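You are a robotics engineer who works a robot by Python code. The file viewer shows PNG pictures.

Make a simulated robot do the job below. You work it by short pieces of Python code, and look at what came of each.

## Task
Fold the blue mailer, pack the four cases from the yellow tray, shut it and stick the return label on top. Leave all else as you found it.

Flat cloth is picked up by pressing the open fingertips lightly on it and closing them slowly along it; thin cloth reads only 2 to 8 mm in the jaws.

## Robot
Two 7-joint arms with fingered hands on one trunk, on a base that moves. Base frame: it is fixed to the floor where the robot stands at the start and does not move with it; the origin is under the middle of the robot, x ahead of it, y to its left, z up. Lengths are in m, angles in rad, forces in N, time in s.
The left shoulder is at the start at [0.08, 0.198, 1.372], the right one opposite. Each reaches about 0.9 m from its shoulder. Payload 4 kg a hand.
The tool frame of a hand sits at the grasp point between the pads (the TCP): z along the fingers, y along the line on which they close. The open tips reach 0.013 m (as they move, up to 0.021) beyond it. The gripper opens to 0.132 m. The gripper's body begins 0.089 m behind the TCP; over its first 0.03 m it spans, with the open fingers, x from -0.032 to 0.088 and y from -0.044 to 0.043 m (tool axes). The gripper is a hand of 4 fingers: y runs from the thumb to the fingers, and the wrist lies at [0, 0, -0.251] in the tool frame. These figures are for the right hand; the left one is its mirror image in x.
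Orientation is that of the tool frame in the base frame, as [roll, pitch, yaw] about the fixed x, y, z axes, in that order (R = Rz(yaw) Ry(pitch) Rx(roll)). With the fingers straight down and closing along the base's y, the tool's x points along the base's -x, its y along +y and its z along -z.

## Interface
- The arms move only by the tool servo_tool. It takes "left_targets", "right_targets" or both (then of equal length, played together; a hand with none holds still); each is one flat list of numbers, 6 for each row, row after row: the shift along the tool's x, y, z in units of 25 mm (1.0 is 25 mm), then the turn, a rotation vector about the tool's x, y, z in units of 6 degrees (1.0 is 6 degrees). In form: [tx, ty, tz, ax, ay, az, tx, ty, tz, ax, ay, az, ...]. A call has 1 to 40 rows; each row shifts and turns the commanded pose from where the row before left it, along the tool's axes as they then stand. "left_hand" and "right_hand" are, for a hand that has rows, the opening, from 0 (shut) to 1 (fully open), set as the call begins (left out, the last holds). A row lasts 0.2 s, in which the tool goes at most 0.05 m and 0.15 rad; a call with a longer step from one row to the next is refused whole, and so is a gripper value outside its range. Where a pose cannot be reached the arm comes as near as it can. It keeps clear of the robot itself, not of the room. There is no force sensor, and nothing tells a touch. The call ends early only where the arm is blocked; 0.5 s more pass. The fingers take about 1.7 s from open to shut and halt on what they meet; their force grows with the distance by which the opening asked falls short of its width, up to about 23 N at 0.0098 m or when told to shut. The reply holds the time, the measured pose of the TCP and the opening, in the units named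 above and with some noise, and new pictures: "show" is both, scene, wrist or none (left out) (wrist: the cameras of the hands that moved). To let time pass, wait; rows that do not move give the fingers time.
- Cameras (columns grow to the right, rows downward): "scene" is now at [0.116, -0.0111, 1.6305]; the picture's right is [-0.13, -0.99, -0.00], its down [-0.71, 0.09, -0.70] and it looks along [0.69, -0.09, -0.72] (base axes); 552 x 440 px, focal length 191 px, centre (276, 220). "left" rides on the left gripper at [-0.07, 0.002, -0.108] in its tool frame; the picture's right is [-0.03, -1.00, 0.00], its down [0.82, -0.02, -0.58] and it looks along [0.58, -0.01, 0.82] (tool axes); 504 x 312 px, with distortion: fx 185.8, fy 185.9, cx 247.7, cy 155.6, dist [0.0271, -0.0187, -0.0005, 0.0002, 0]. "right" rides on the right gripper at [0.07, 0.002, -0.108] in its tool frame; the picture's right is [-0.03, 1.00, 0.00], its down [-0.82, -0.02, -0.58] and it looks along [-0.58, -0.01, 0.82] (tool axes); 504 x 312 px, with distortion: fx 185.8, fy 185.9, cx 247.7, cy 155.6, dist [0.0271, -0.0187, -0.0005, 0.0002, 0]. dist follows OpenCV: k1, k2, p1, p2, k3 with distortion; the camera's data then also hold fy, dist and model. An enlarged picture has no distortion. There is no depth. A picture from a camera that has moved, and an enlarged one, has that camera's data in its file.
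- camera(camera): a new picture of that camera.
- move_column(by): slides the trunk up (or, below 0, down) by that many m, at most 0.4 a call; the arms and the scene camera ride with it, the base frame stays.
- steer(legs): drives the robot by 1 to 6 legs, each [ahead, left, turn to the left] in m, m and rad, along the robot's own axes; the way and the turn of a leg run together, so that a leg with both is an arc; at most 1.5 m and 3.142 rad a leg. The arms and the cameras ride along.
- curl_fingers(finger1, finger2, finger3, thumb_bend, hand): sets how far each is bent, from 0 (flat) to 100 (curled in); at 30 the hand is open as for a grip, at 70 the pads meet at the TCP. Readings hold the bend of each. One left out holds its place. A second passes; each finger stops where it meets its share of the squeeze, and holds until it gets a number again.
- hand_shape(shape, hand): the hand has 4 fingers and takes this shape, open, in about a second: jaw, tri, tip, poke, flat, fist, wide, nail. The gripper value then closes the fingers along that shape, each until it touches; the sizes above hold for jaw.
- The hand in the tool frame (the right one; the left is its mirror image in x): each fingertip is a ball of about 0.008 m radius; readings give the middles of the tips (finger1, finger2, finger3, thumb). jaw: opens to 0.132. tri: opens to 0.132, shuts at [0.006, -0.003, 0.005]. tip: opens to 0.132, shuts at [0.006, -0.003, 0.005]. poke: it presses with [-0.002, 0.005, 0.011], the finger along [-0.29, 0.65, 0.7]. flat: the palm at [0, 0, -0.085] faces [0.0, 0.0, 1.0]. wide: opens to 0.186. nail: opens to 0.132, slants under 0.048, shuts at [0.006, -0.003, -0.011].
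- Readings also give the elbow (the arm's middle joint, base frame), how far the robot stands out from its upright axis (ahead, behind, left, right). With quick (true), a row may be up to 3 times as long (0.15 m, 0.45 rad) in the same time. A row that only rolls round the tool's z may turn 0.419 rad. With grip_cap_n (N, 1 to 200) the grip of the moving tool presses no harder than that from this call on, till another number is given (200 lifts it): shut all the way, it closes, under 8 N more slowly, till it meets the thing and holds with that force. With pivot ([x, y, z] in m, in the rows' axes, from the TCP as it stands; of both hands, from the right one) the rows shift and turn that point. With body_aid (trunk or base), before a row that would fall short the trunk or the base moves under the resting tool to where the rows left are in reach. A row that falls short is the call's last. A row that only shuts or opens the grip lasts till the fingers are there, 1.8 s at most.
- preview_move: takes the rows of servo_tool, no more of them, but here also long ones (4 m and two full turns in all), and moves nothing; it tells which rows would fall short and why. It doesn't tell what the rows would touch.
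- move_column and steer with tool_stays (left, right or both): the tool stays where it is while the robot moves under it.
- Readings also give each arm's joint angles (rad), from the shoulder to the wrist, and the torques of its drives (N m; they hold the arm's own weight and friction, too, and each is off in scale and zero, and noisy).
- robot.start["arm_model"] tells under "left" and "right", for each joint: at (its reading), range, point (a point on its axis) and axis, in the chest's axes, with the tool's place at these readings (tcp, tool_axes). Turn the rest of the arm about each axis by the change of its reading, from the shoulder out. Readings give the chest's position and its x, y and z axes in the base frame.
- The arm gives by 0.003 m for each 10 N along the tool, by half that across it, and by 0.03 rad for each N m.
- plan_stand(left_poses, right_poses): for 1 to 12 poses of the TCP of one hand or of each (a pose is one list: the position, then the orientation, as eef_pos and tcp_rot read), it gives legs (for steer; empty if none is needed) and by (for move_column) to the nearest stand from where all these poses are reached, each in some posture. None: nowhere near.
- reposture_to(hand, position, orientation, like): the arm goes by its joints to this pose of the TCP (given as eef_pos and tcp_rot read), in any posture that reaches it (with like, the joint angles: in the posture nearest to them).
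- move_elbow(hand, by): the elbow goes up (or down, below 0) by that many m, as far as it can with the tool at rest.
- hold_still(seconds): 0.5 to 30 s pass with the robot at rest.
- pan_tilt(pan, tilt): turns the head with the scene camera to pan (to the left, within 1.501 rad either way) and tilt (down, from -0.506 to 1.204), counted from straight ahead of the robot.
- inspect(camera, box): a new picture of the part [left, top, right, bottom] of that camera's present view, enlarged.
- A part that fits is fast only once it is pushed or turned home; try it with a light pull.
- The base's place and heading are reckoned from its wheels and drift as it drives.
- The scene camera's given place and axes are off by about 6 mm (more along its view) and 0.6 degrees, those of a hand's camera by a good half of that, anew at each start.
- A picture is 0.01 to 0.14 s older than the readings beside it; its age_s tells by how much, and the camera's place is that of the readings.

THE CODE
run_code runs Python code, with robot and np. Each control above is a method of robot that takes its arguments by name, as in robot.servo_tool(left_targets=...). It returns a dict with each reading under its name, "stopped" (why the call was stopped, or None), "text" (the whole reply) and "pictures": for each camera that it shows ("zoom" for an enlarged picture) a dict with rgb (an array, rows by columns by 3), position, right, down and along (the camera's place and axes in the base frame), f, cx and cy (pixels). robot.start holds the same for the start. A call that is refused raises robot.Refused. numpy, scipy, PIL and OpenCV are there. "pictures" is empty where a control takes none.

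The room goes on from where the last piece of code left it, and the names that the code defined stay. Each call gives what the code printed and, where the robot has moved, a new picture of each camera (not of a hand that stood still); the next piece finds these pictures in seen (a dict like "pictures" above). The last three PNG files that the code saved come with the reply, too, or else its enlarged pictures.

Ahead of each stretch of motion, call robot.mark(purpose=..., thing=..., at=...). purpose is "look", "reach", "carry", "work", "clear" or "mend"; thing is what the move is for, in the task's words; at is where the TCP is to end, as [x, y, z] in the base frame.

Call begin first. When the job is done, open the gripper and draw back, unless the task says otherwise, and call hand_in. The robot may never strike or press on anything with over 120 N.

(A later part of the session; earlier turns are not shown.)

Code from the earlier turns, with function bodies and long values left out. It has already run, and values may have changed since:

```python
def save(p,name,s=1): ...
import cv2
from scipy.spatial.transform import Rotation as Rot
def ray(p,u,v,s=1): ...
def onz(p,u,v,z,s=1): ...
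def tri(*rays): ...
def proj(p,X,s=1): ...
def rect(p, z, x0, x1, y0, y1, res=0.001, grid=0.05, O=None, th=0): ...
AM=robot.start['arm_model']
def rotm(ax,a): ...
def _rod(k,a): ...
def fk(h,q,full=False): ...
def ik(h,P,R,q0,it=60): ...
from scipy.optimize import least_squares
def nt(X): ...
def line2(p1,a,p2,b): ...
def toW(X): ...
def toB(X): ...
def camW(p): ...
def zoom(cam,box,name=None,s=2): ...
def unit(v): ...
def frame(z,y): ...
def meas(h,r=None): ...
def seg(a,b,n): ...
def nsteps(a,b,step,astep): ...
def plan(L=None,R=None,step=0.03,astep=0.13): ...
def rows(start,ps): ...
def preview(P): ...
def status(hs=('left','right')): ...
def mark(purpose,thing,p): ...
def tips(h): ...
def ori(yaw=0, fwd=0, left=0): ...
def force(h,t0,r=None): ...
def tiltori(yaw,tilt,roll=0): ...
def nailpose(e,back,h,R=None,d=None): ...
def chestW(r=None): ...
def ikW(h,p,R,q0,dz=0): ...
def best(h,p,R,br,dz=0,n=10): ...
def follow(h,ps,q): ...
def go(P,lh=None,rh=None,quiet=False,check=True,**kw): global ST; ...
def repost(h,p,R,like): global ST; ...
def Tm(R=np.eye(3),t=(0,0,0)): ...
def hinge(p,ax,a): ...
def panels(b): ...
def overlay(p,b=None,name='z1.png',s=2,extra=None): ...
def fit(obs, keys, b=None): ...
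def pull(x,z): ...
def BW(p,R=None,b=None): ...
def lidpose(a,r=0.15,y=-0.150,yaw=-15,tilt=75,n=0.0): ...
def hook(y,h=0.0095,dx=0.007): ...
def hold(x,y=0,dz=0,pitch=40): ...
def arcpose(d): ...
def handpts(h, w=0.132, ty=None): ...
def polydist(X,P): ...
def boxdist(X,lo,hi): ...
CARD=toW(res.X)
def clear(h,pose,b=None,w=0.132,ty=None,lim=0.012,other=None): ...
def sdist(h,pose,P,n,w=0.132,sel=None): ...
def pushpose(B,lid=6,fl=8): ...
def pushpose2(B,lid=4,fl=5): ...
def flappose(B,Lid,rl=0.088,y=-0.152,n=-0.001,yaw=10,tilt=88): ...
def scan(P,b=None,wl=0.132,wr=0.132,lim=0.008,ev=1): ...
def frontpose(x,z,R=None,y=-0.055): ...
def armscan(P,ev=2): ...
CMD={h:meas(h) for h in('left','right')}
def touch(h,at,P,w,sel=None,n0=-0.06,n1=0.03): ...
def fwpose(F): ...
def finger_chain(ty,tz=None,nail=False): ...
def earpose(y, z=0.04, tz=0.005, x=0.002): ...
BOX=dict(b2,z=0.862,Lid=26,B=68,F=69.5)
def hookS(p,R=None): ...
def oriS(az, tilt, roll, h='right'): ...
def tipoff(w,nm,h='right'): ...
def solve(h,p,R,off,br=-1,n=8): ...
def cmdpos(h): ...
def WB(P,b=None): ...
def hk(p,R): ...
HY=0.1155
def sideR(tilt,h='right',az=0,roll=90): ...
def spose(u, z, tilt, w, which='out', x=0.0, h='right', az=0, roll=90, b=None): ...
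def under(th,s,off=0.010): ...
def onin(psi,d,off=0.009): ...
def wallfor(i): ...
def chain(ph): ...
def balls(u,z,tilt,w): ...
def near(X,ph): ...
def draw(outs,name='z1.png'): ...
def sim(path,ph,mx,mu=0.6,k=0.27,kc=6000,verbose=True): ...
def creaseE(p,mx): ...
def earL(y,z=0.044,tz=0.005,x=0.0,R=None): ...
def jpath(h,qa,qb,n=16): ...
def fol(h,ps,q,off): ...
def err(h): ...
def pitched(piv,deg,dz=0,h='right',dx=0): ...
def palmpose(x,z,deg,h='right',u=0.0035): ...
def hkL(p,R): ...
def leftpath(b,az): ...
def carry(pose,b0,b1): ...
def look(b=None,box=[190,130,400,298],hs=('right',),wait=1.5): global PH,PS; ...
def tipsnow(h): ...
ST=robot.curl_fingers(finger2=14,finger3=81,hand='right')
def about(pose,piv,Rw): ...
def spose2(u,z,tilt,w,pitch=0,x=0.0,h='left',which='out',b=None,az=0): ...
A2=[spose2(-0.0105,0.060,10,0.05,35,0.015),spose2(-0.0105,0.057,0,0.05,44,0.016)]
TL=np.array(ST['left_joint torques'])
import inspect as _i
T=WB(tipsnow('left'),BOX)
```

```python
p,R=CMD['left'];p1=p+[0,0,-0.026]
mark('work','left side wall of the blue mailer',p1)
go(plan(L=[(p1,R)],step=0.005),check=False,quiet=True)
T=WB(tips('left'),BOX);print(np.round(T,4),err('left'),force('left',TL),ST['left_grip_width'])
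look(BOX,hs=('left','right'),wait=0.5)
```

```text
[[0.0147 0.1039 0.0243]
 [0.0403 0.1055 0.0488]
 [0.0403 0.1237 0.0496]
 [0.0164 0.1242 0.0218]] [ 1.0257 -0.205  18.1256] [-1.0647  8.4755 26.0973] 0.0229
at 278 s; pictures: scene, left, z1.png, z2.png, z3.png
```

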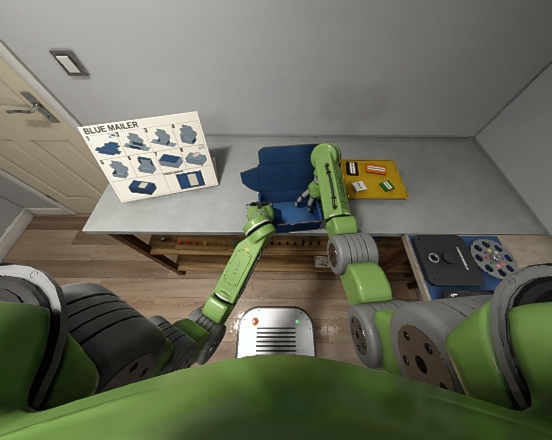

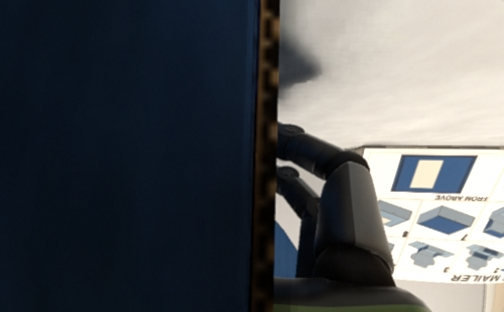

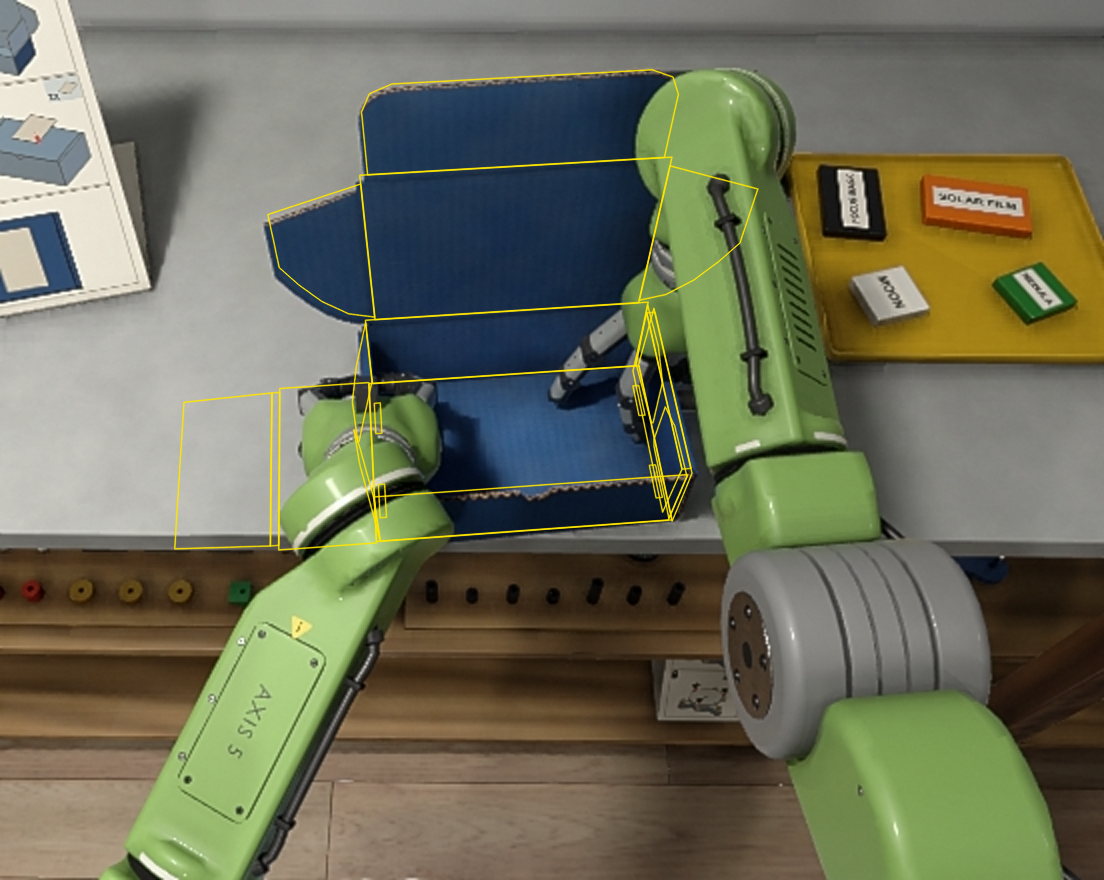

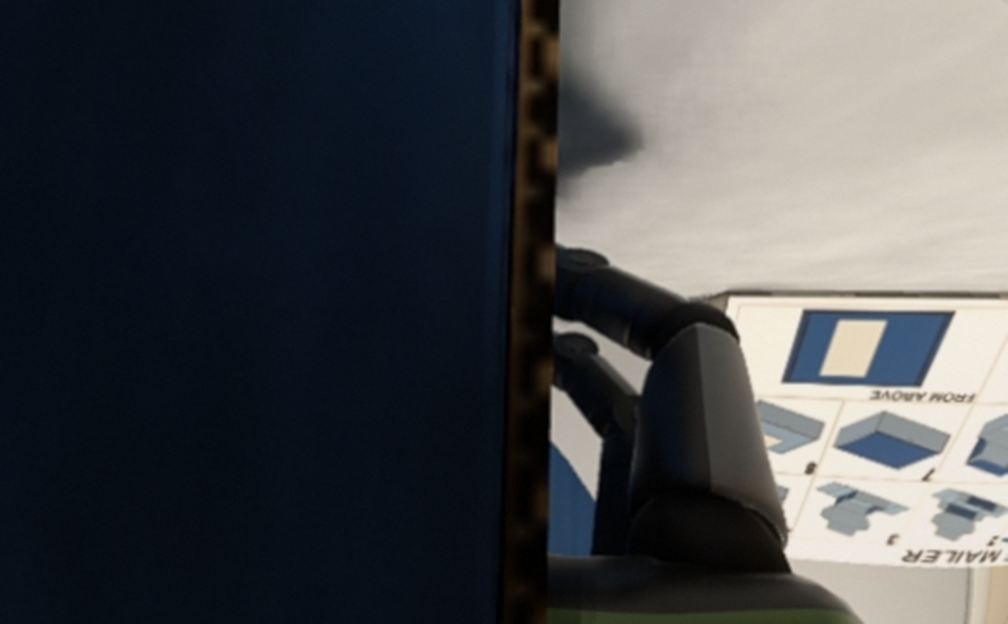

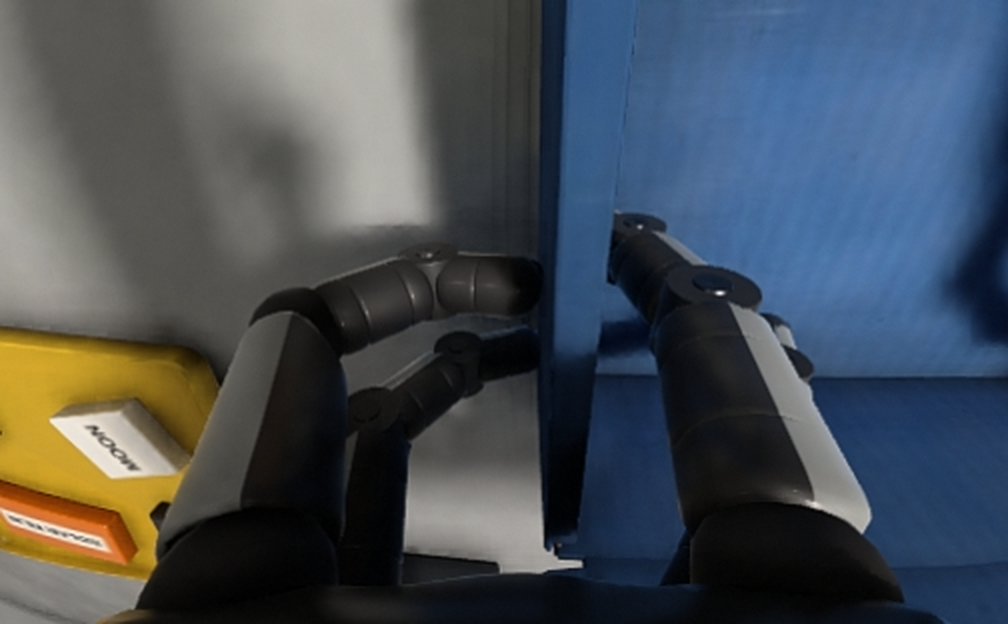

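```python
p,R=CMD['left'];p1=p+[0,0,-0.014]
mark('work','left side wall of the blue mailer',p1)
go(plan(L=[(p1,R)],step=0.004),check=False,quiet=True)
T=WB(tips('left'),BOX);print(np.round(T,4),err('left'),force('left',TL),ST['left_grip_width'],ST['text'][:400])
look(BOX,hs=('left','right'),wait=0.5)
```

```text
[[0.0128 0.1035 0.018 ]
 [0.0386 0.105  0.0422]
 [0.0396 0.1239 0.0425]
 [0.0143 0.1236 0.0165]] [-0.5398 -1.7796 25.6256] [-6.5423 10.35   41.6497] 0.0236 time: 279.0
left_eef_pos: [0.7269, -0.0128, 0.8922]
left_tcp_rot: [3.137, -0.822, 0.237]
left_grip_width: 0.0236
left_shape: wide
left_bend: [72.0, 72.0, 68.0, 63.0]
left_fingertips: [[-0.0179, 0.0062, -0.0013], [0.0174, 0.0048, 0.0011], [0.0184, -0.0141, 0.0016], [-0.0179, -0.0139, 0.0008]]
left_joint angles: [-0.497, -0.105, 0.094, 1.953, -0.005, -1.473, -0.578]
left_joint torques: [-2.94, -11.0
at 279 s; pictures: scene, left, z1.png, z2.png, z3.png
```

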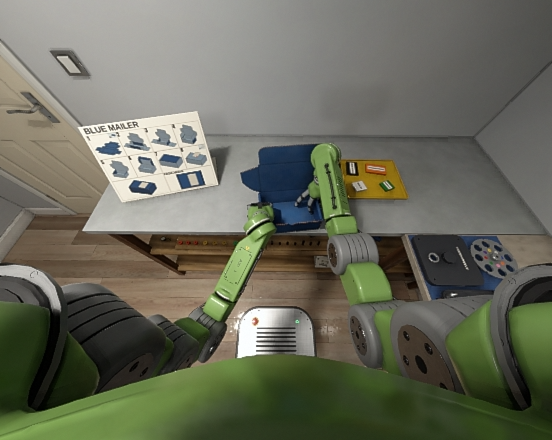

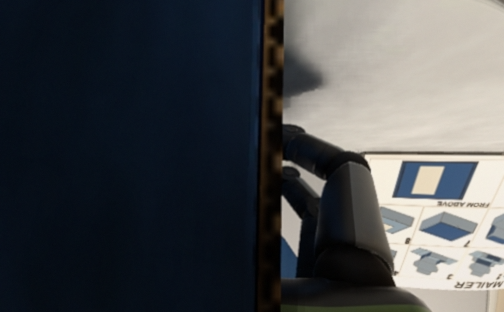

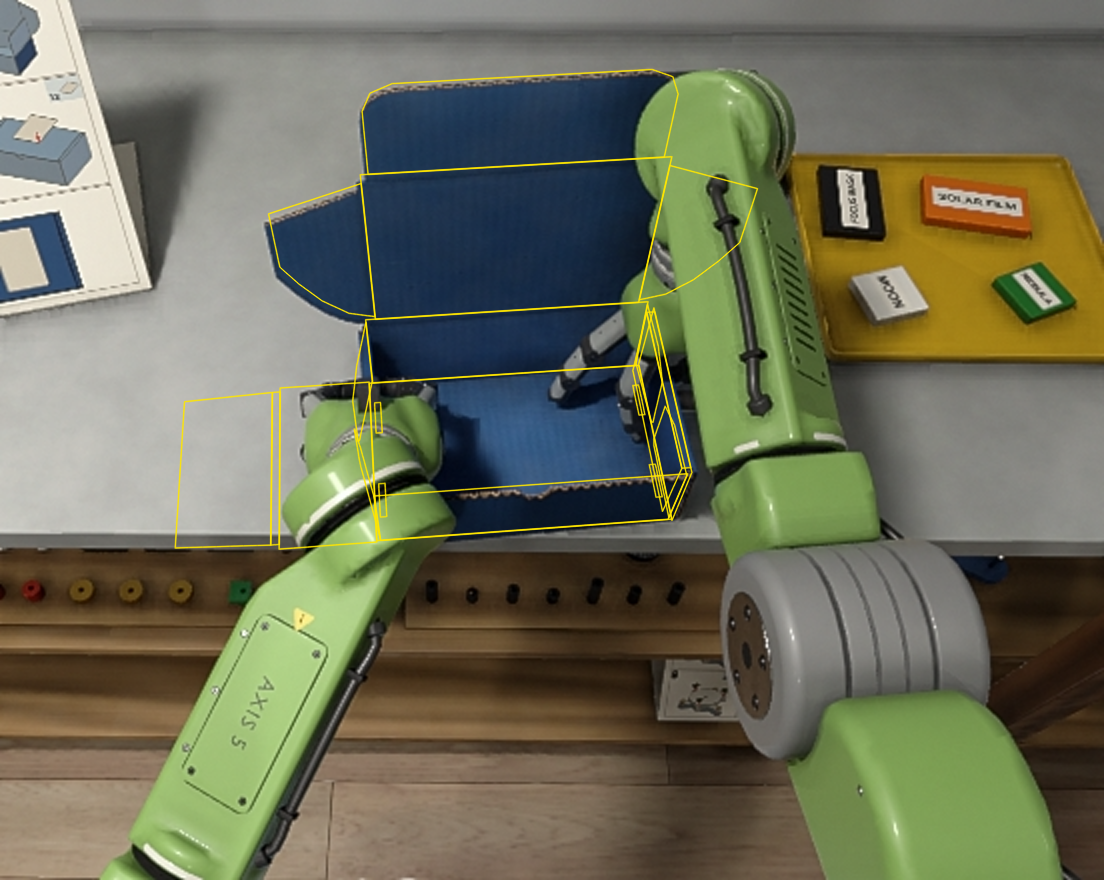

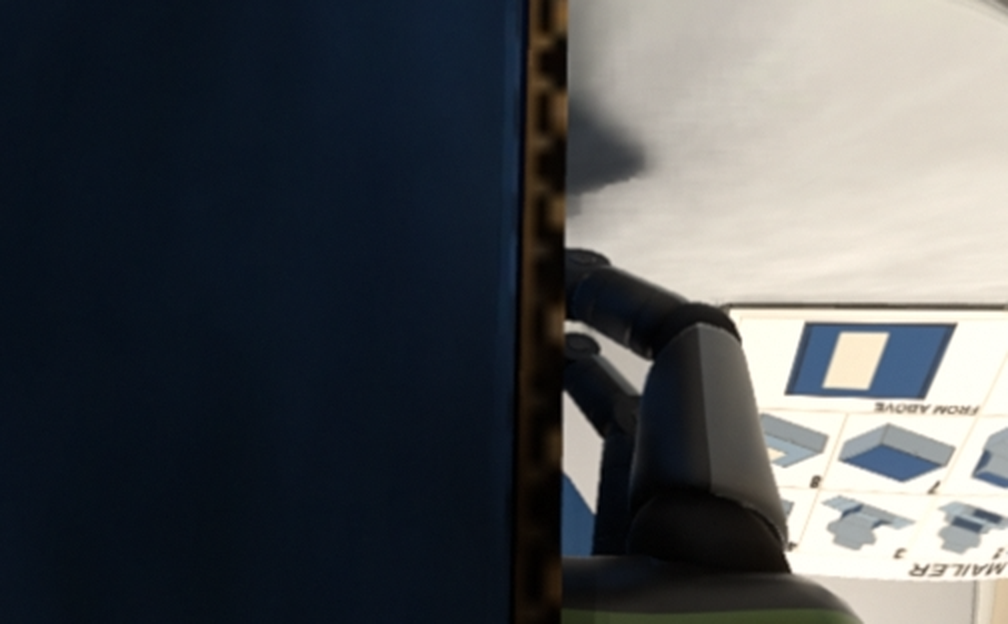

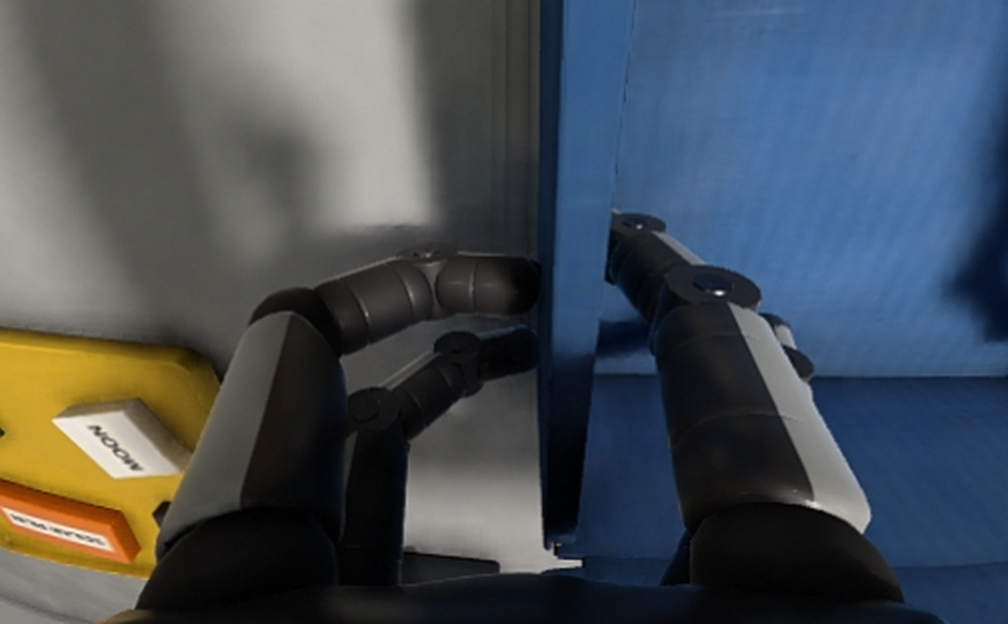

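```python
z=zoom('scene',[70,100,230,215],'z1.png',1)
z2=zoom('scene',[330,150,420,210],'z2.png',1)
print(z['rgb'].shape)
print(ST['stands out'],ST['trunk travel left (down, up)'])
```

```text
(440, 552, 3)
[0.629, 0.275, 0.29, 0.275] [-0.729, 0.111]
at 279 s; pictures: z1.png, z2.png
```

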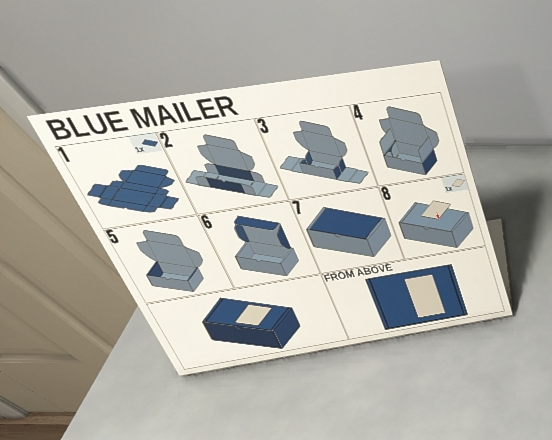

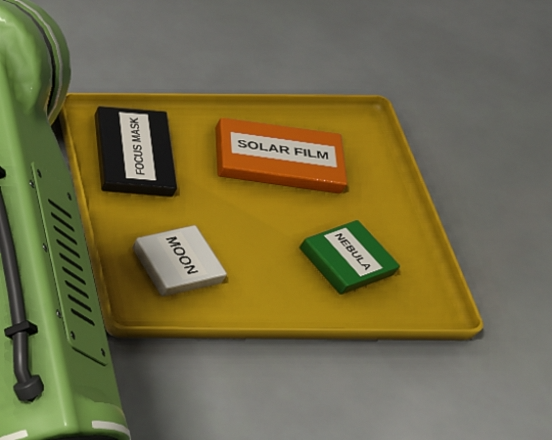

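```python
p,R=CMD['right'];Rb=rotm([0,0,1],np.radians(BOX['yaw']))
print(WB(p),np.degrees(Rot.from_matrix(Rb.T@R@sideR(0).T).as_rotvec()))
def hp(x,y,z,pitch,yaw=0,tilt=0,h='right',b=None):
    return BW([x,y,z],rotm([0,0,1],np.radians(yaw))@rotm([1,0,0],np.radians(tilt))@rotm([0,1,0],-np.radians(pitch))@sideR(0,h),b)
pb=WB(p)
W1=(p+[0,0,0.035],R);W2=hp(0.0,pb[1],0.095,14,5);W3=hp(-0.015,-0.125,0.115,20,18,8)
P=plan(R=[W1,W2,W3],step=[0.012,0.02,0.02])
b2=dict(BOX,oL=90,sL=90,iL=90,eFL=90,eBL=90)
scan(P,dict(b2,Lid=20,B=88),wl=0.006,wr=0.056)
armscan(P);preview(P)
cp=W3[0]+W3[1]@[0.07,0.002,-0.108];ax=W3[1]@np.array([[-0.03,1,0],[-0.82,-0.02,-0.58],[-0.58,-0.01,0.82]]).T
print('cam',WB(cp))
for x in(-0.039,0.039):
    d=ax.T@(BW([x,0.108,0.003])-cp);print(248+186*d[0]/d[2],156+186*d[1]/d[2])
```

```text
[ 0.0201 -0.1284  0.0112] [-5.9421  5.0905  0.9148]
0 {'right': {'floor': ('f2tip', 4), 'Lid': ('wrist', -38), 'Tk': ('wrist', -38), 'fR': ('wrist', -33), 'iR': ('f1tip', 7), 'table': ('f2tip', 7)}}
1 {'right': {'Lid': ('neck', -29), 'Tk': ('wrist', -35), 'fR': ('neck', -35), 'iR': ('f1tip', 7)}}
2 {'right': {'Lid': ('neck', -28), 'Tk': ('wrist', -32), 'fR': ('neck', -31), 'iR': ('f1tip', 7)}}
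3 {'right': {'Lid': ('neck', -9), 'Tk': ('wrist', -32), 'fR': ('body', -11), 'iR': ('f1tip', 6)}}
4 {'right': {'Lid': ('box', 6), 'Tk': ('wrist', -5), 'fR': ('box', -9), 'sR': ('f1tip', 7), 'iR': ('f1tip', 6)}}
r 0 [ 0.46  -0.175  0.885] [-0.09  0.13  0.96  0.68  0.78 -2.37 -0.71] j3 [ 0.01 -0.19  1.15] j4 [ 0.18 -0.18  1.11] 
r 2 [ 0.46  -0.175  0.908] [-0.09  0.13  1.03  0.65  0.83 -2.44 -0.66] j3 [ 0.01 -0.19  1.15] j4 [ 0.18 -0.18  1.12] 
r 4 [ 0.447 -0.176  0.941] [-0.05 -0.18  1.2   0.97  0.86 -2.36 -0.78] j3 [-0.04 -0.2   1.15] j4 [ 0.12 -0.19  1.1 ] 
r 6 [ 0.435 -0.176  0.964] [ 0.03 -0.34  1.25  1.17  0.96 -2.3  -0.94] j3 [-0.07 -0.19  1.16] j4 [ 0.09 -0.2   1.09] 
r 8 [ 0.425 -0.175  0.977] [ 0.12 -0.39  1.29  1.2   1.16 -2.33 -1.08] j3 [-0.08 -0.19  1.16] j4 [ 0.08 -0.2   1.09] 
9 rows: every row is in reach
right fingertips at the last pose, as now bent (base frame): [[0.714, -0.231, 0.963], [0.708, -0.167, 0.999], [0.75, -0.24, 0.992], [0.719, -0.264, 0.995]]
cam [-0.11   -0.1651  0.1921]
405.5504878602886 82.04207567636664
362.0846718000879 123.81195104073893
at 279 s; pictures: scene
```

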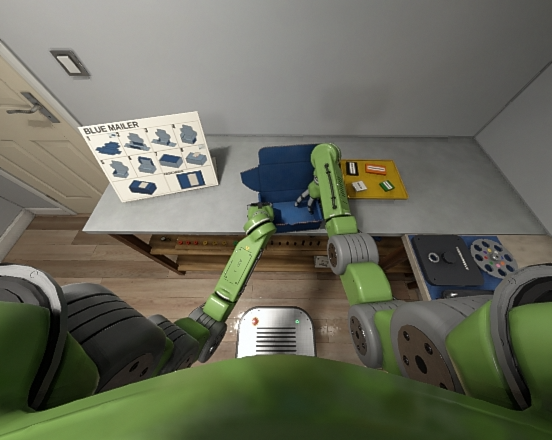

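```python
W1=hp(0.018,-0.124,0.046,0,1,-3)
P=plan(R=[(p+[0,0,0.016],R),W1,W2,W3],step=[0.008,0.012,0.02,0.02])
mark('clear','right side wall of the blue mailer',W3[0])
go(P,rh=0.3)
look(None,hs=('right',),wait=1.0)
q=proj(PH['right'],np.array([BW([x,0.108,0.01]) for x in(-0.075,0.075)]),1);c=q.mean(0);print(q)
zr=zoom('right',[c[0]-80,max(0,c[1]-50),c[0]+80,max(0,c[1]-50)+100],'z3.png',2)
print(err('left'),force('left',TL))
```

```text
right pos [ 0.4195 -0.1761  0.979 ] err mm [-5.1 -1.5  2. ] rot err deg [-0.1 -0.2  0.1] w 0.0558 q [0.113, -0.398, 1.281, 1.236, 1.178, -2.361, -1.052] tau [-0.15, 12.5, 9.58, 5.98, 0.12, 0.28, -0.09]
[[436.2206  59.293 ]
 [348.0638 140.6858]]
[ 0.9551 -7.6859 24.3256] [-4.4375 -1.3522 36.6904]
at 282 s; pictures: scene, right, left, z1.png, z2.png, z3.png
```

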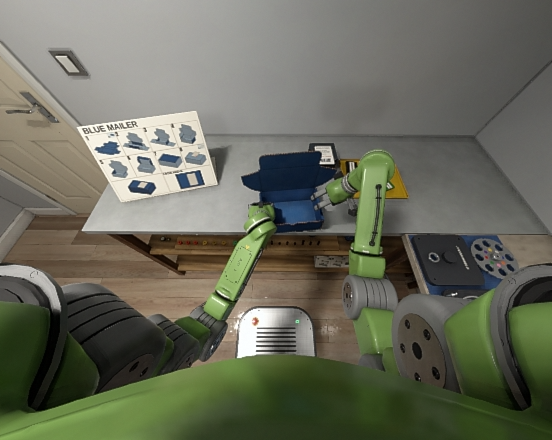

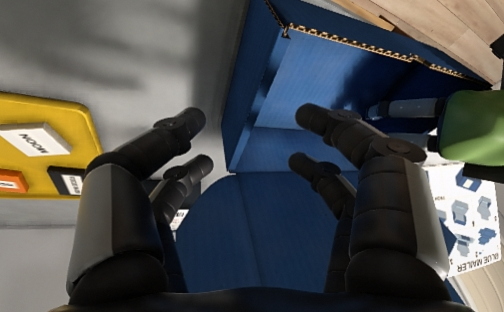

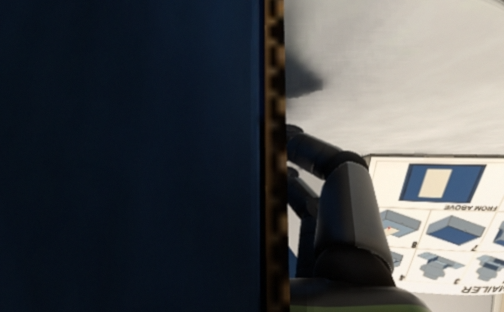

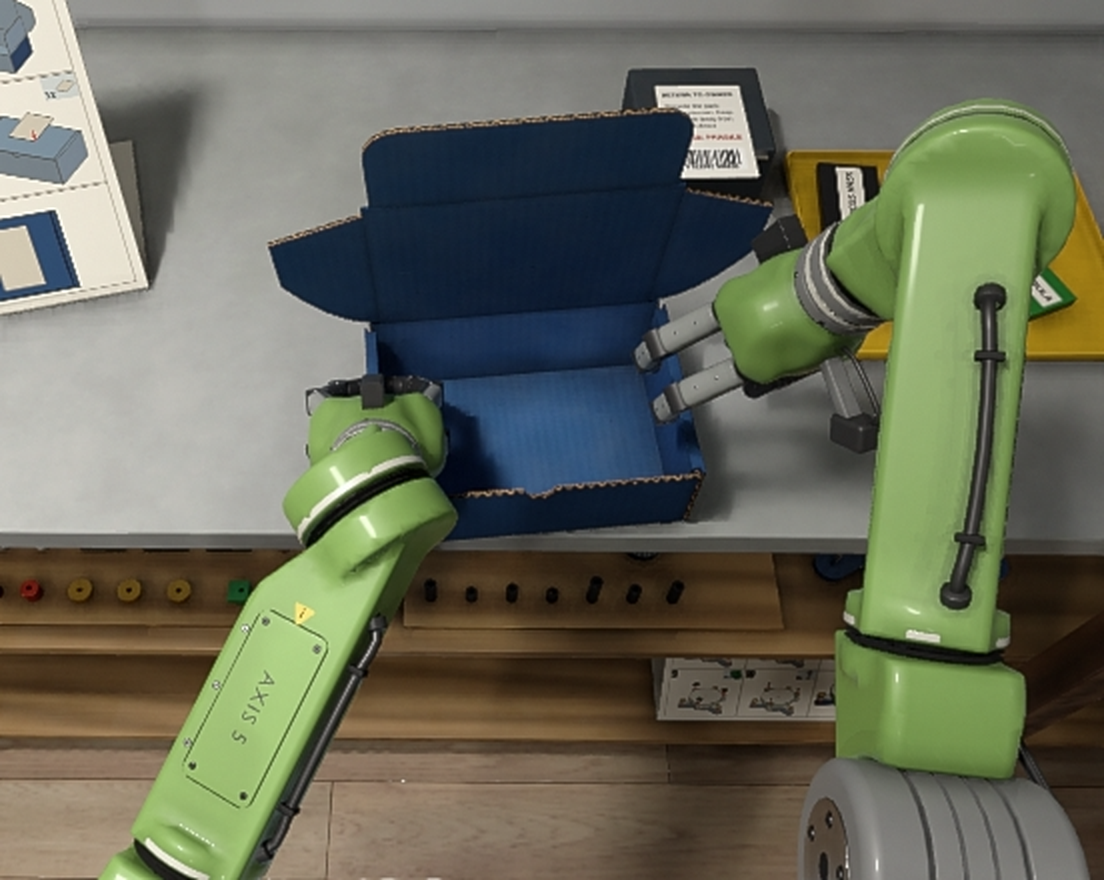

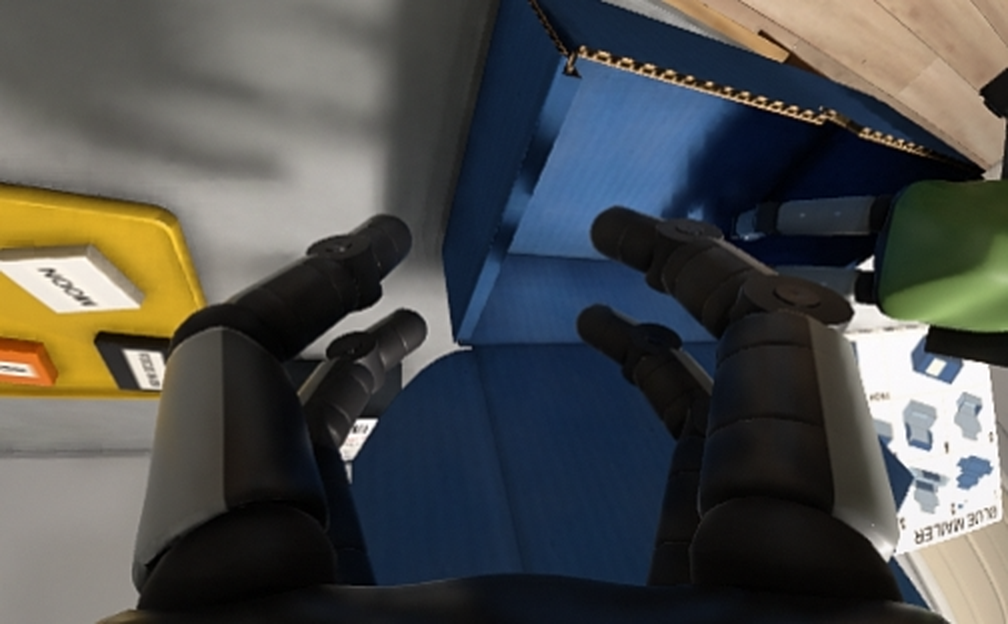

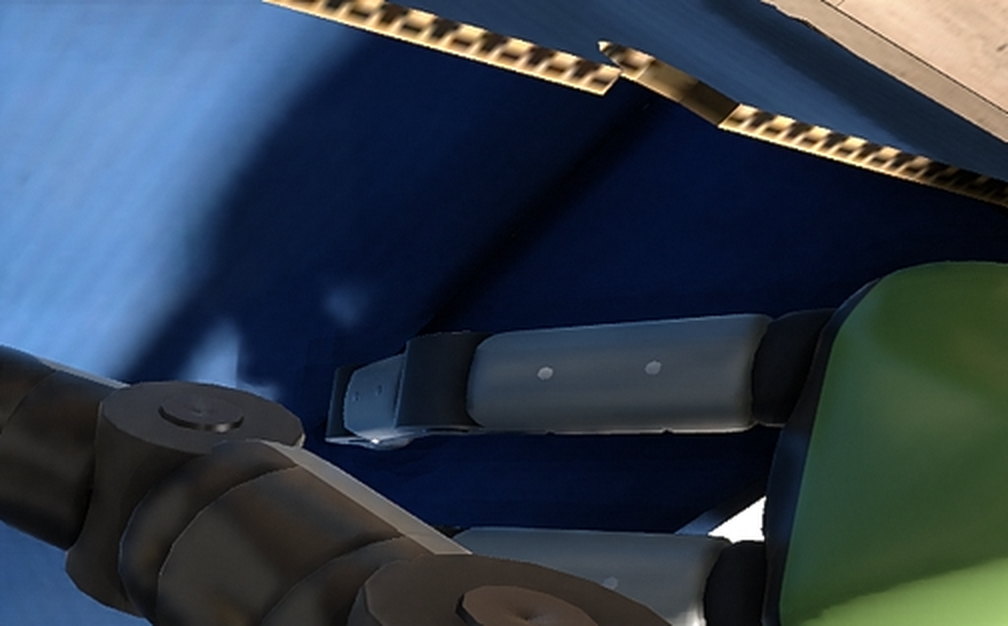

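```python
zr=zoom('right',[365,55,449,107])
def bright(p,name,g=0.45,s=2):
    im=(255*(p['rgb']/255.)**g).astype(np.uint8);save(cv2.resize(im,None,fx=s,fy=s,interpolation=cv2.INTER_CUBIC),name)
bright(zr,'z1.png')
overlay(dict(zr,rgb=(255*(zr['rgb']/255.)**0.45).astype(np.uint8)),b2,'z2.png')
T=WB(tipsnow('left'),BOX);print(np.round(T,4))
```

```text
[[ 0.0137  0.1053 -0.008 ]
 [ 0.0396  0.1063  0.017 ]
 [ 0.0408  0.1245  0.016 ]
 [ 0.0151  0.1245 -0.009 ]]
at 282 s; pictures: scene, z1.png, z2.png
```

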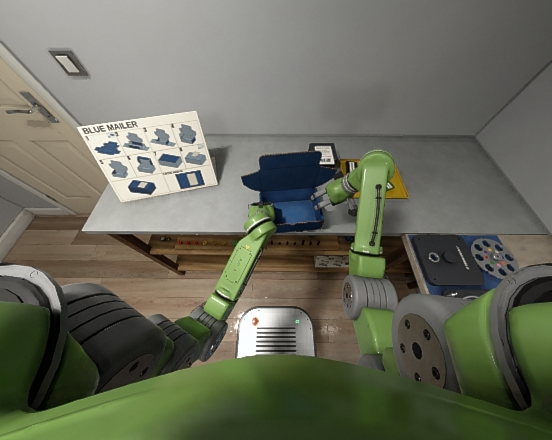

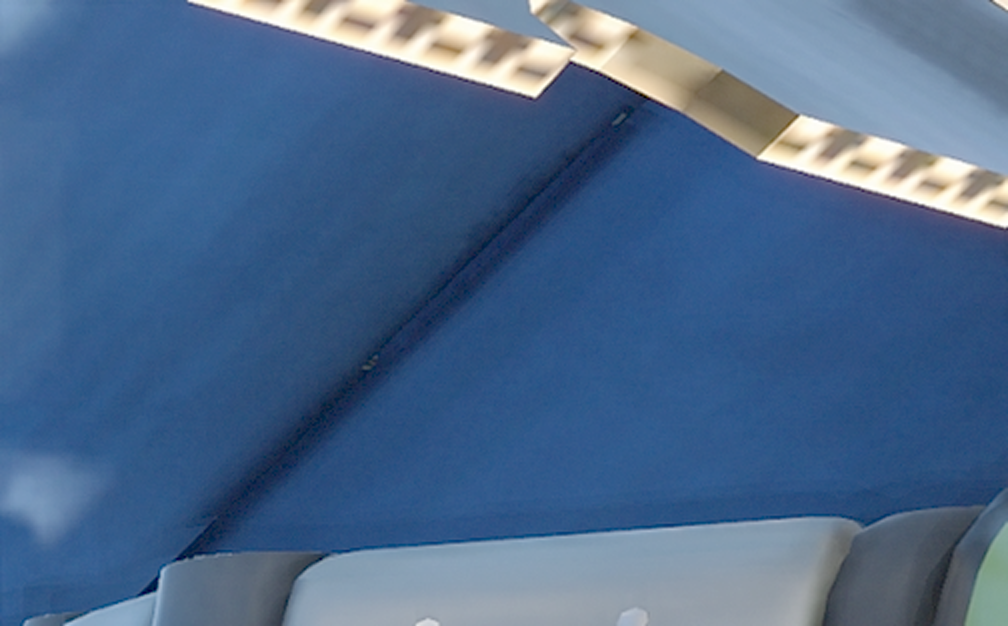

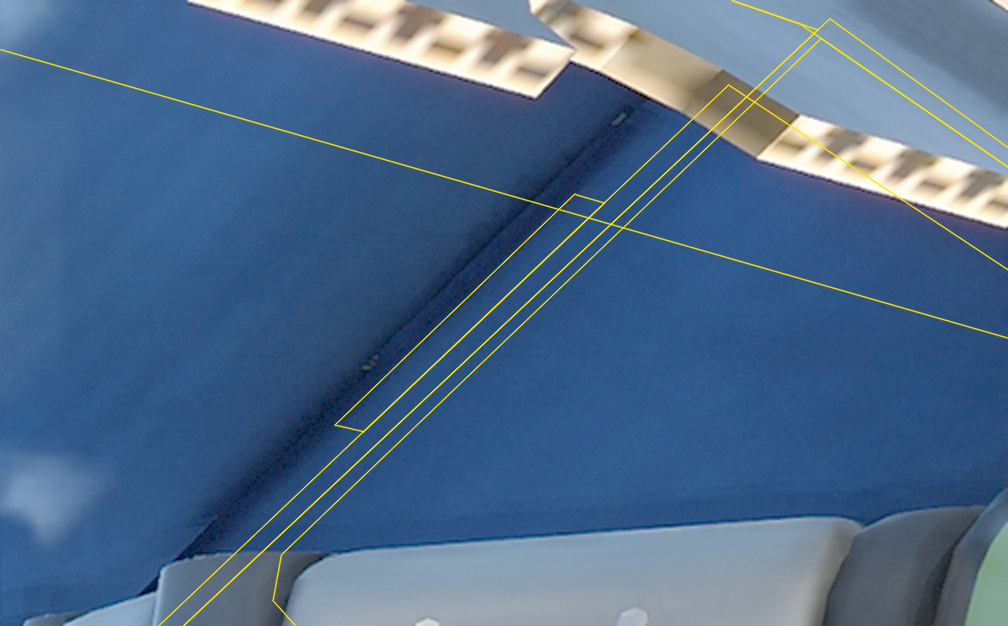

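```python
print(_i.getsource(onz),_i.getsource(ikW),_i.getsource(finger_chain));print(CARD)
CS={'black':([(97,107),(170,111),(177,188),(103,184)],[(177,196),(103,192)]),
'orange':([(218,119),(341,134),(348,183),(221,168)],[(347,192),(221,177)]),
'white':([(135,238),(194,224),(229,273),(168,287)],[(227,283),(167,296)]),
'green':([(301,242),(358,220),(400,264),(341,286)],[(397,273),(338,294)])}
for k,(t,b_) in CS.items():
    B0=np.array([onz(z2,u,v,0.864,1) for u,v in b_])
    hh=least_squares(lambda z:np.concatenate([onz(z2,*t[2+i],z[0],1)[:2]-B0[i,:2] for i in(0,1)]),[0.88]).x[0]
    Q=np.array([onz(z2,u,v,hh,1) for u,v in t]);e1=(Q[1]-Q[0]+Q[2]-Q[3])/2;e2=(Q[0]-Q[3]+Q[1]-Q[2])/2
    print(k,'c',Q.mean(0).round(4),'h',round(hh-0.864,4),'e1',np.linalg.norm(e1).round(4),np.degrees(np.arctan2(e1[1],e1[0])).round(1),'e2',np.linalg.norm(e2).round(4),np.degrees(np.arctan2(e2[1],e2[0])).round(1))
print([onz(z2,u,v,0.872,1).round(3) for u,v in[(62,95),(388,96),(485,332),(108,335)]])
print(chestW(),AM['right']['range'])
```

```text
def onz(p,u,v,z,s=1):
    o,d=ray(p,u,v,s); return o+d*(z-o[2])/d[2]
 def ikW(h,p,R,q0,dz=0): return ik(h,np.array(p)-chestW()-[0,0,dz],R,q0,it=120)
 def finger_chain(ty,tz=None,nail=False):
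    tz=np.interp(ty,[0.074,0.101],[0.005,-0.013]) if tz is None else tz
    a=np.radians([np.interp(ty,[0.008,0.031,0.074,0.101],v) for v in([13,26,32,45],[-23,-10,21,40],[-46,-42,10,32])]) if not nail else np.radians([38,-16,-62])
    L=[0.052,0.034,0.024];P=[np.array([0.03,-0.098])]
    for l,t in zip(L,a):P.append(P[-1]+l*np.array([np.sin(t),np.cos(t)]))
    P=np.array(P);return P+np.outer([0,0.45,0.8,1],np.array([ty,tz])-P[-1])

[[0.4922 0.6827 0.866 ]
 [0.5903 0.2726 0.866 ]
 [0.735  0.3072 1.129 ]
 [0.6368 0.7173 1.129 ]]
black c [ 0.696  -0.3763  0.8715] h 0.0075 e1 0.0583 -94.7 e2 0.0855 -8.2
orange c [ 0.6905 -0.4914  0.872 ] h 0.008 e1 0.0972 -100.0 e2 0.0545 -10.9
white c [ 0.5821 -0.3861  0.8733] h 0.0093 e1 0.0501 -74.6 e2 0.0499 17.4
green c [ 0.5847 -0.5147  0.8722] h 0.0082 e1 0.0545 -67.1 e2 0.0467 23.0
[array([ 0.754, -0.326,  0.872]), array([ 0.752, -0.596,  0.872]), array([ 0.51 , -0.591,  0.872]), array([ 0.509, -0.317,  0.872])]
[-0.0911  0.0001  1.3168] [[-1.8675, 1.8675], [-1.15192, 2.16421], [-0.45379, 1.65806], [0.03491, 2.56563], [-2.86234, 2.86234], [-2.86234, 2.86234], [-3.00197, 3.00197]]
at 282 s; pictures: none, as the robot has not moved
```

```python
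obs=[(PS,'fL',5,270,245),(PS,'fR',5,773,205),(PS,'fL',6,360,217),(PS,'fR',6,683,190),(PS,'Lid',3,378,322),(PS,'Lid',0,657,303),(PS,'F',1,700,474),(PS,'F',0,683,521)]
b3=fit(obs,['x','y','yaw','Lid','fL','fR','F'],dict(b2,B=89,Lid=20))
overlay(PS,b3,'z1.png');overlay(PH['right'],b3,'z2.png')
```

```text
{'x': 0.4291, 'y': -0.057, 'yaw': 5.2239, 'Lid': 7.1797, 'fL': 1.6098, 'fR': -0.2487, 'F': 86.7158} res mm [ 3.  -0.2 -0.7  0.2  6.4 -1.7  1.7  0.9  2.7  4.3 -8.3  2.9 -0.7  0.2 -4.2 -3.5]
at 282 s; pictures: z1.png, z2.png
```

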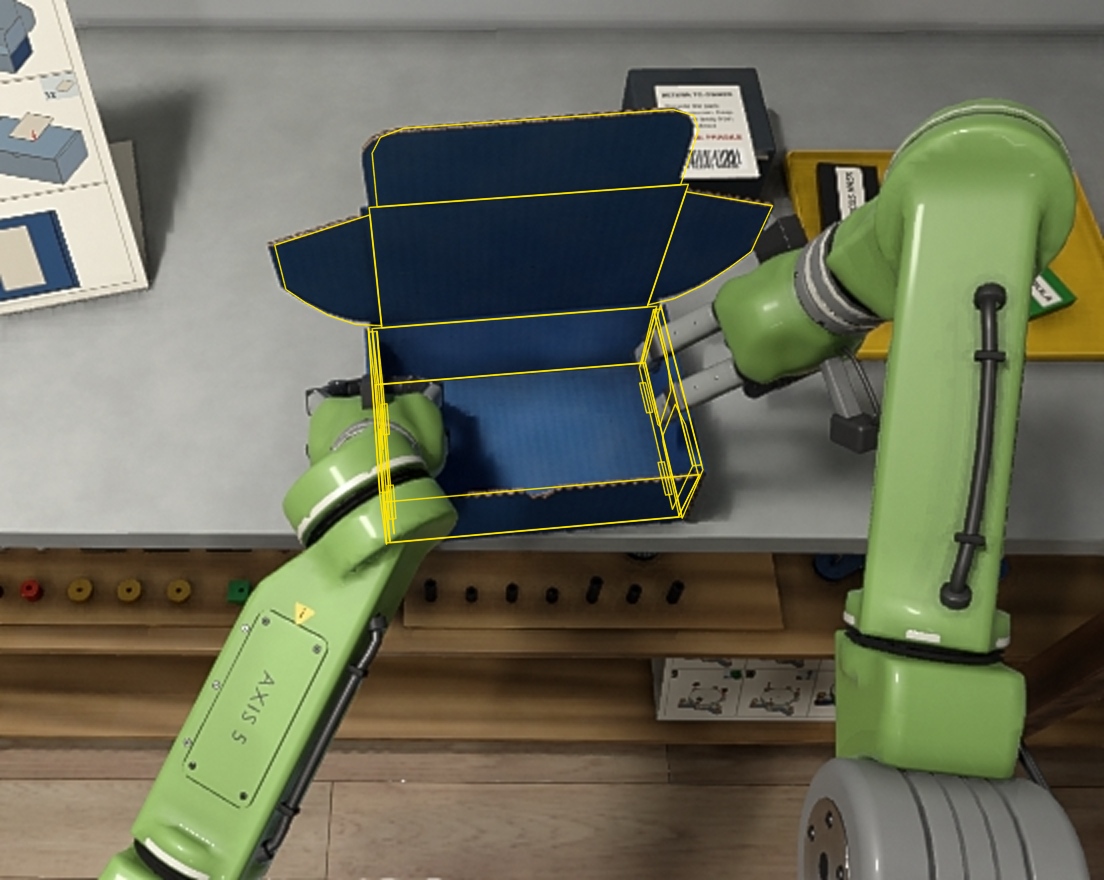

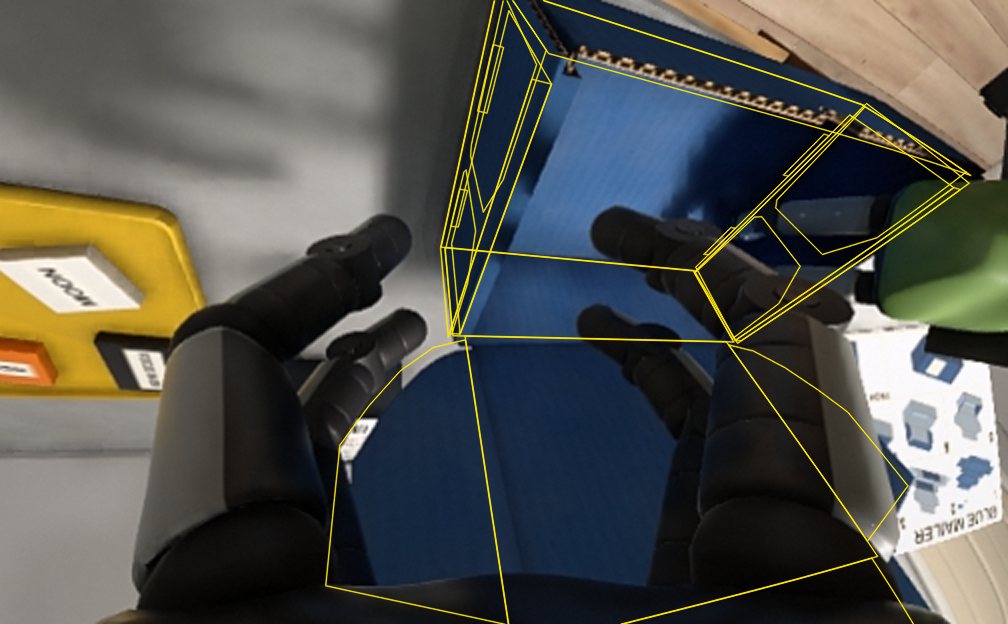

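```python
bN=dict(b2,x=0.55,y=-0.035,yaw=0,B=89,F=89,Lid=9,fR=0,fL=0)
def wp(p,pitch=0,yaw=0,tilt=0,h='right',roll=0):
    return np.array(p,float),rotm([0,0,1],np.radians(yaw))@rotm([1,0,0],np.radians(tilt))@rotm([0,1,0],-np.radians(pitch))@sideR(0,h)@rotm([0,0,1],np.radians(roll))
tests=[('right','black',wp((0.696,-0.376,0.873),5,-6)),('right','orange',wp((0.69,-0.491,0.873),0,80)),('right','orange2',wp((0.69,-0.491,0.873),0,-100)),('right','white',wp((0.582,-0.386,0.873),0,17)),('right','green',wp((0.585,-0.515,0.873),0,23)),
('right','placeL',wp((0.55,0.005,0.875),8)),('right','placeR',wp((0.55,-0.075,0.875),8)),('right','overL',wp((0.54,0.005,0.97),10)),
('right','flap0',wp((0.61,-0.16,1.06),8,-10,40)),('right','flap60',wp((0.59,-0.15,1.06),0,-55,45)),
('left','flap0',wp((0.61,0.09,1.06),8,10,-40,'left')),('left','flap60',wp((0.59,0.08,1.06),0,55,-45,'left')),
('right','tuck a',wp((0.51,-0.05,1.09),80,10,0,roll=90)),('right','tuck b',wp((0.51,-0.05,1.09),80,10,0,roll=-90)),('right','tuck2 a',wp((0.49,-0.05,1.0),100,10,0,roll=90)),('right','tuck2 b',wp((0.49,-0.05,1.0),100,10,0,roll=-90)),
('left','back',wp((0.64,-0.035,0.92),0,0,-25,'left')),('right','label a',wp((0.675,-0.228,0.926),80,0,0,roll=90)),('right','label b',wp((0.675,-0.228,0.926),80,0,0,roll=-90))]
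for off in(np.array([0.111,-0.12,0]),np.array([0.111,-0.14,-0.05])):
    print(off)
    for h,n,(p_,R_) in tests:
        s=solve(h,p_,R_,off,n=6);print(' ',h,n,None if s is None else (round(s[0],2),s[1].round(2)),'cam',(R_@[1 if h=='right' else -1,0,0]).round(1))
```

```text
[ 0.111 -0.12   0.   ]
  right black (0.66, array([ 0.1 ,  0.73,  0.25,  0.69,  0.63, -1.93, -0.94])) cam [-1.   0.1 -0.1]
  right orange (0.23, array([ 0.29,  1.22, -0.23,  0.45,  0.53, -1.74, -2.72])) cam [-0.2 -1.   0. ]
  right orange2 (0.33, array([ 0.29,  1.18, -0.12,  0.38,  0.53, -1.72,  0.42])) cam [0.2 1.  0. ]
  right white (0.37, array([ 0.14,  0.33,  0.37,  1.22,  0.98, -2.49, -1.03])) cam [-1.  -0.3  0. ]
  right green (0.47, array([ 0.39,  0.56,  0.12,  1.19,  0.91, -2.39, -1.45])) cam [-0.9 -0.4  0. ]
  right placeL (0.79, array([-0.66,  0.39,  0.55,  0.85,  0.62, -2.07, -0.22])) cam [-1.   0.  -0.1]
  right placeR (0.68, array([-0.53,  0.18,  0.67,  1.02,  0.69, -2.18, -0.3 ])) cam [-1.   0.  -0.1]
  right overL (0.49, array([-0.68,  0.31,  0.85,  0.84,  0.77, -2.37, -0.04])) cam [-1.   0.  -0.2]
  right flap0 (0.61, array([-0.01,  0.07,  1.03,  1.07,  1.47, -2.25, -0.24])) cam [-1.   0.3 -0.1]
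  right flap60 (0.77, array([-0.19, -0.17,  0.89,  1.63,  0.94, -1.96,  0.34])) cam [-0.6  0.8  0. ]
  left flap0 (0.34, array([ 0.35,  0.15,  1.07,  0.87,  1.77, -2.52, -0.35])) cam [-1.  -0.3 -0.1]
  left flap60 (0.68, array([ 0.29, -0.13,  0.87,  1.6 ,  1.36, -2.18,  0.16])) cam [-0.6 -0.8  0. ]
  right tuck a (0.67, array([-0.93, -0.44,  0.65,  1.9 , -0.59, -1.19,  1.09])) cam [-0.2  1.  -0. ]
  right tuck b (0.61, array([-0.93, -0.38,  0.55,  1.96, -0.57, -1.21, -2.07])) cam [ 0.2 -1.  -0. ]
  right tuck2 a None cam [-0.2  1.  -0. ]
  right tuck2 b None cam [ 0.2 -1.  -0. ]
  left back (0.65, array([-0.01,  0.45,  0.6 ,  0.75,  1.23, -2.22, -0.67])) cam [-1.  0.  0.]
  right label a (0.8, array([-0.26, -0.18,  0.35,  1.44, -0.77, -0.39,  0.99])) cam [-0.  1. -0.]
  right label b (0.69, array([-0.26, -0.13,  0.24,  1.51, -0.74, -0.41, -2.18])) cam [-0. -1. -0.]
[ 0.111 -0.14  -0.05 ]
  right black (0.71, array([ 0.06,  0.72,  0.3 ,  0.8 ,  0.74, -2.15, -0.78])) cam [-1.   0.1 -0.1]
  right orange (0.36, array([ 0.25,  1.05, -0.09,  0.75,  0.73, -2.12, -2.49])) cam [-0.2 -1.   0. ]
  right orange2 (0.56, array([ 0.25,  0.97,  0.11,  0.6 ,  0.7 , -2.07,  0.62])) cam [0.2 1.  0. ]
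  right white (0.14, array([ 0.1 ,  0.26,  0.61,  1.15,  1.17, -2.72, -0.8 ])) cam [-1.  -0.3  0. ]
  right green (0.25, array([ 0.35,  0.44,  0.44,  1.1 ,  1.08, -2.61, -1.25])) cam [-0.9 -0.4  0. ]
  right placeL (0.66, array([-0.69,  0.45,  0.62,  0.81,  0.69, -2.21, -0.13])) cam [-1.   0.  -0.1]
  right placeR (0.55, array([-0.56,  0.2 ,  0.82,  0.93,  0.77, -2.31, -0.19])) cam [-1.   0.  -0.1]
  right overL (0.42, array([-0.71,  0.39,  0.98,  0.67,  0.82, -2.44,  0.03])) cam [-1.   0.  -0.2]
  right flap0 (0.53, array([-0.06,  0.13,  1.13,  1.01,  1.52, -2.33, -0.1 ])) cam [-1.   0.3 -0.1]
  right flap60 (0.65, array([-0.24, -0.11,  1.01,  1.56,  0.98, -2.11,  0.49])) cam [-0.6  0.8  0. ]
  left flap0 (0.22, array([ 0.39,  0.23,  1.21,  0.7 ,  1.89, -2.64, -0.24])) cam [-1.  -0.3 -0.1]
  left flap60 (0.5, array([ 0.34, -0.06,  0.98,  1.53,  1.53, -2.36,  0.31])) cam [-0.6 -0.8  0. ]
  right tuck a (0.7, array([-0.97, -0.37,  0.76,  1.86, -0.51, -1.34,  1.03])) cam [-0.2  1.  -0. ]
  right tuck b (0.61, array([-0.97, -0.28,  0.62,  1.95, -0.49, -1.36, -2.13])) cam [ 0.2 -1.  -0. ]
  right tuck2 a (0.7, array([-1.03, -0.45,  0.54,  1.61, -1.43, -0.98,  1.81])) cam [-0.2  1.  -0. ]
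  right tuck2 b (0.72, array([-1.03, -0.43,  0.5 ,  1.64, -1.42, -0.98, -1.34])) cam [ 0.2 -1.  -0. ]
  left back (0.5, array([ 0.02,  0.43,  0.79,  0.66,  1.34, -2.36, -0.58])) cam [-1.  0.  0.]
  right label a (0.92, array([-0.32, -0.23,  0.49,  1.49, -0.6 , -0.55,  0.88])) cam [-0.  1. -0.]
  right label b (0.71, array([-0.32, -0.15,  0.32,  1.6 , -0.56, -0.58, -2.29])) cam [-0. -1. -0.]
at 282 s; pictures: none, as the robot has not moved
```

```python
BOX.update(b2);BOX.update(x=0.429,y=-0.054,yaw=4.5,B=89,F=88,Lid=9,fR=0,fL=0)
pm,Rm=meas('left');p,R=CMD['left']
w0=(pm+[0,0.001,0.006],R)
w1=carry(w0,BOX,dict(BOX,x=0.55,y=-0.035,yaw=1.5))
P=plan(L=[w0,w1],step=[0.008,0.012]);armscan(P,4)
mark('carry','blue mailer',w1[0])
go(P)
print(force('left',TL),WB(tips('left'),dict(BOX,x=0.55,y=-0.035,yaw=0)).round(4))
look(dict(BOX,x=0.55,y=-0.035,yaw=0),box=[180,100,390,268],hs=('right','left'),wait=0.5)
```

```text
l 0 [0.449 0.063 0.874] [-0.49 -0.1   0.07  1.93 -0.03 -1.42 -0.59] j3 [-0.03  0.21  1.15] j4 [0.   0.19 0.98] 
l 4 [0.461 0.059 0.897] [-0.48 -0.06  0.1   1.93  0.02 -1.49 -0.6 ] j3 [-0.02  0.2   1.15] j4 [0.02 0.18 0.98] 
l 8 [0.507 0.066 0.897] [-0.4   0.05  0.09  1.81  0.06 -1.43 -0.71] j3 [-0.    0.19  1.15] j4 [0.05 0.17 0.99] 
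l 12 [0.553 0.072 0.897] [-0.33  0.17  0.07  1.68  0.09 -1.36 -0.81] j3 [0.02 0.19 1.15] j4 [0.09 0.16 1.  ] 
l 14 [0.576 0.076 0.897] [-0.3   0.24  0.06  1.6   0.11 -1.32 -0.86] j3 [0.03 0.19 1.15] j4 [0.11 0.16 1.  ] 
left pos [0.5746 0.0776 0.8968] err mm [-1.5  2.1 -0.1] rot err deg [ 0.1 -0.1  0.3] w 0.0226 q [-0.305, 0.199, 0.093, 1.62, 0.105, -1.333, -0.845] tau [-0.41, 12.51, 10.65, 7.94, -0.09, 0.72, 0.15]
[ 0.9917  4.118  -7.6252] [[0.0125 0.1049 0.0225]
 [0.039  0.1074 0.0465]
 [0.0382 0.1259 0.0466]
 [0.0137 0.1254 0.0208]]
at 286 s; pictures: scene, right, left, z1.png, z2.png, z3.png
```

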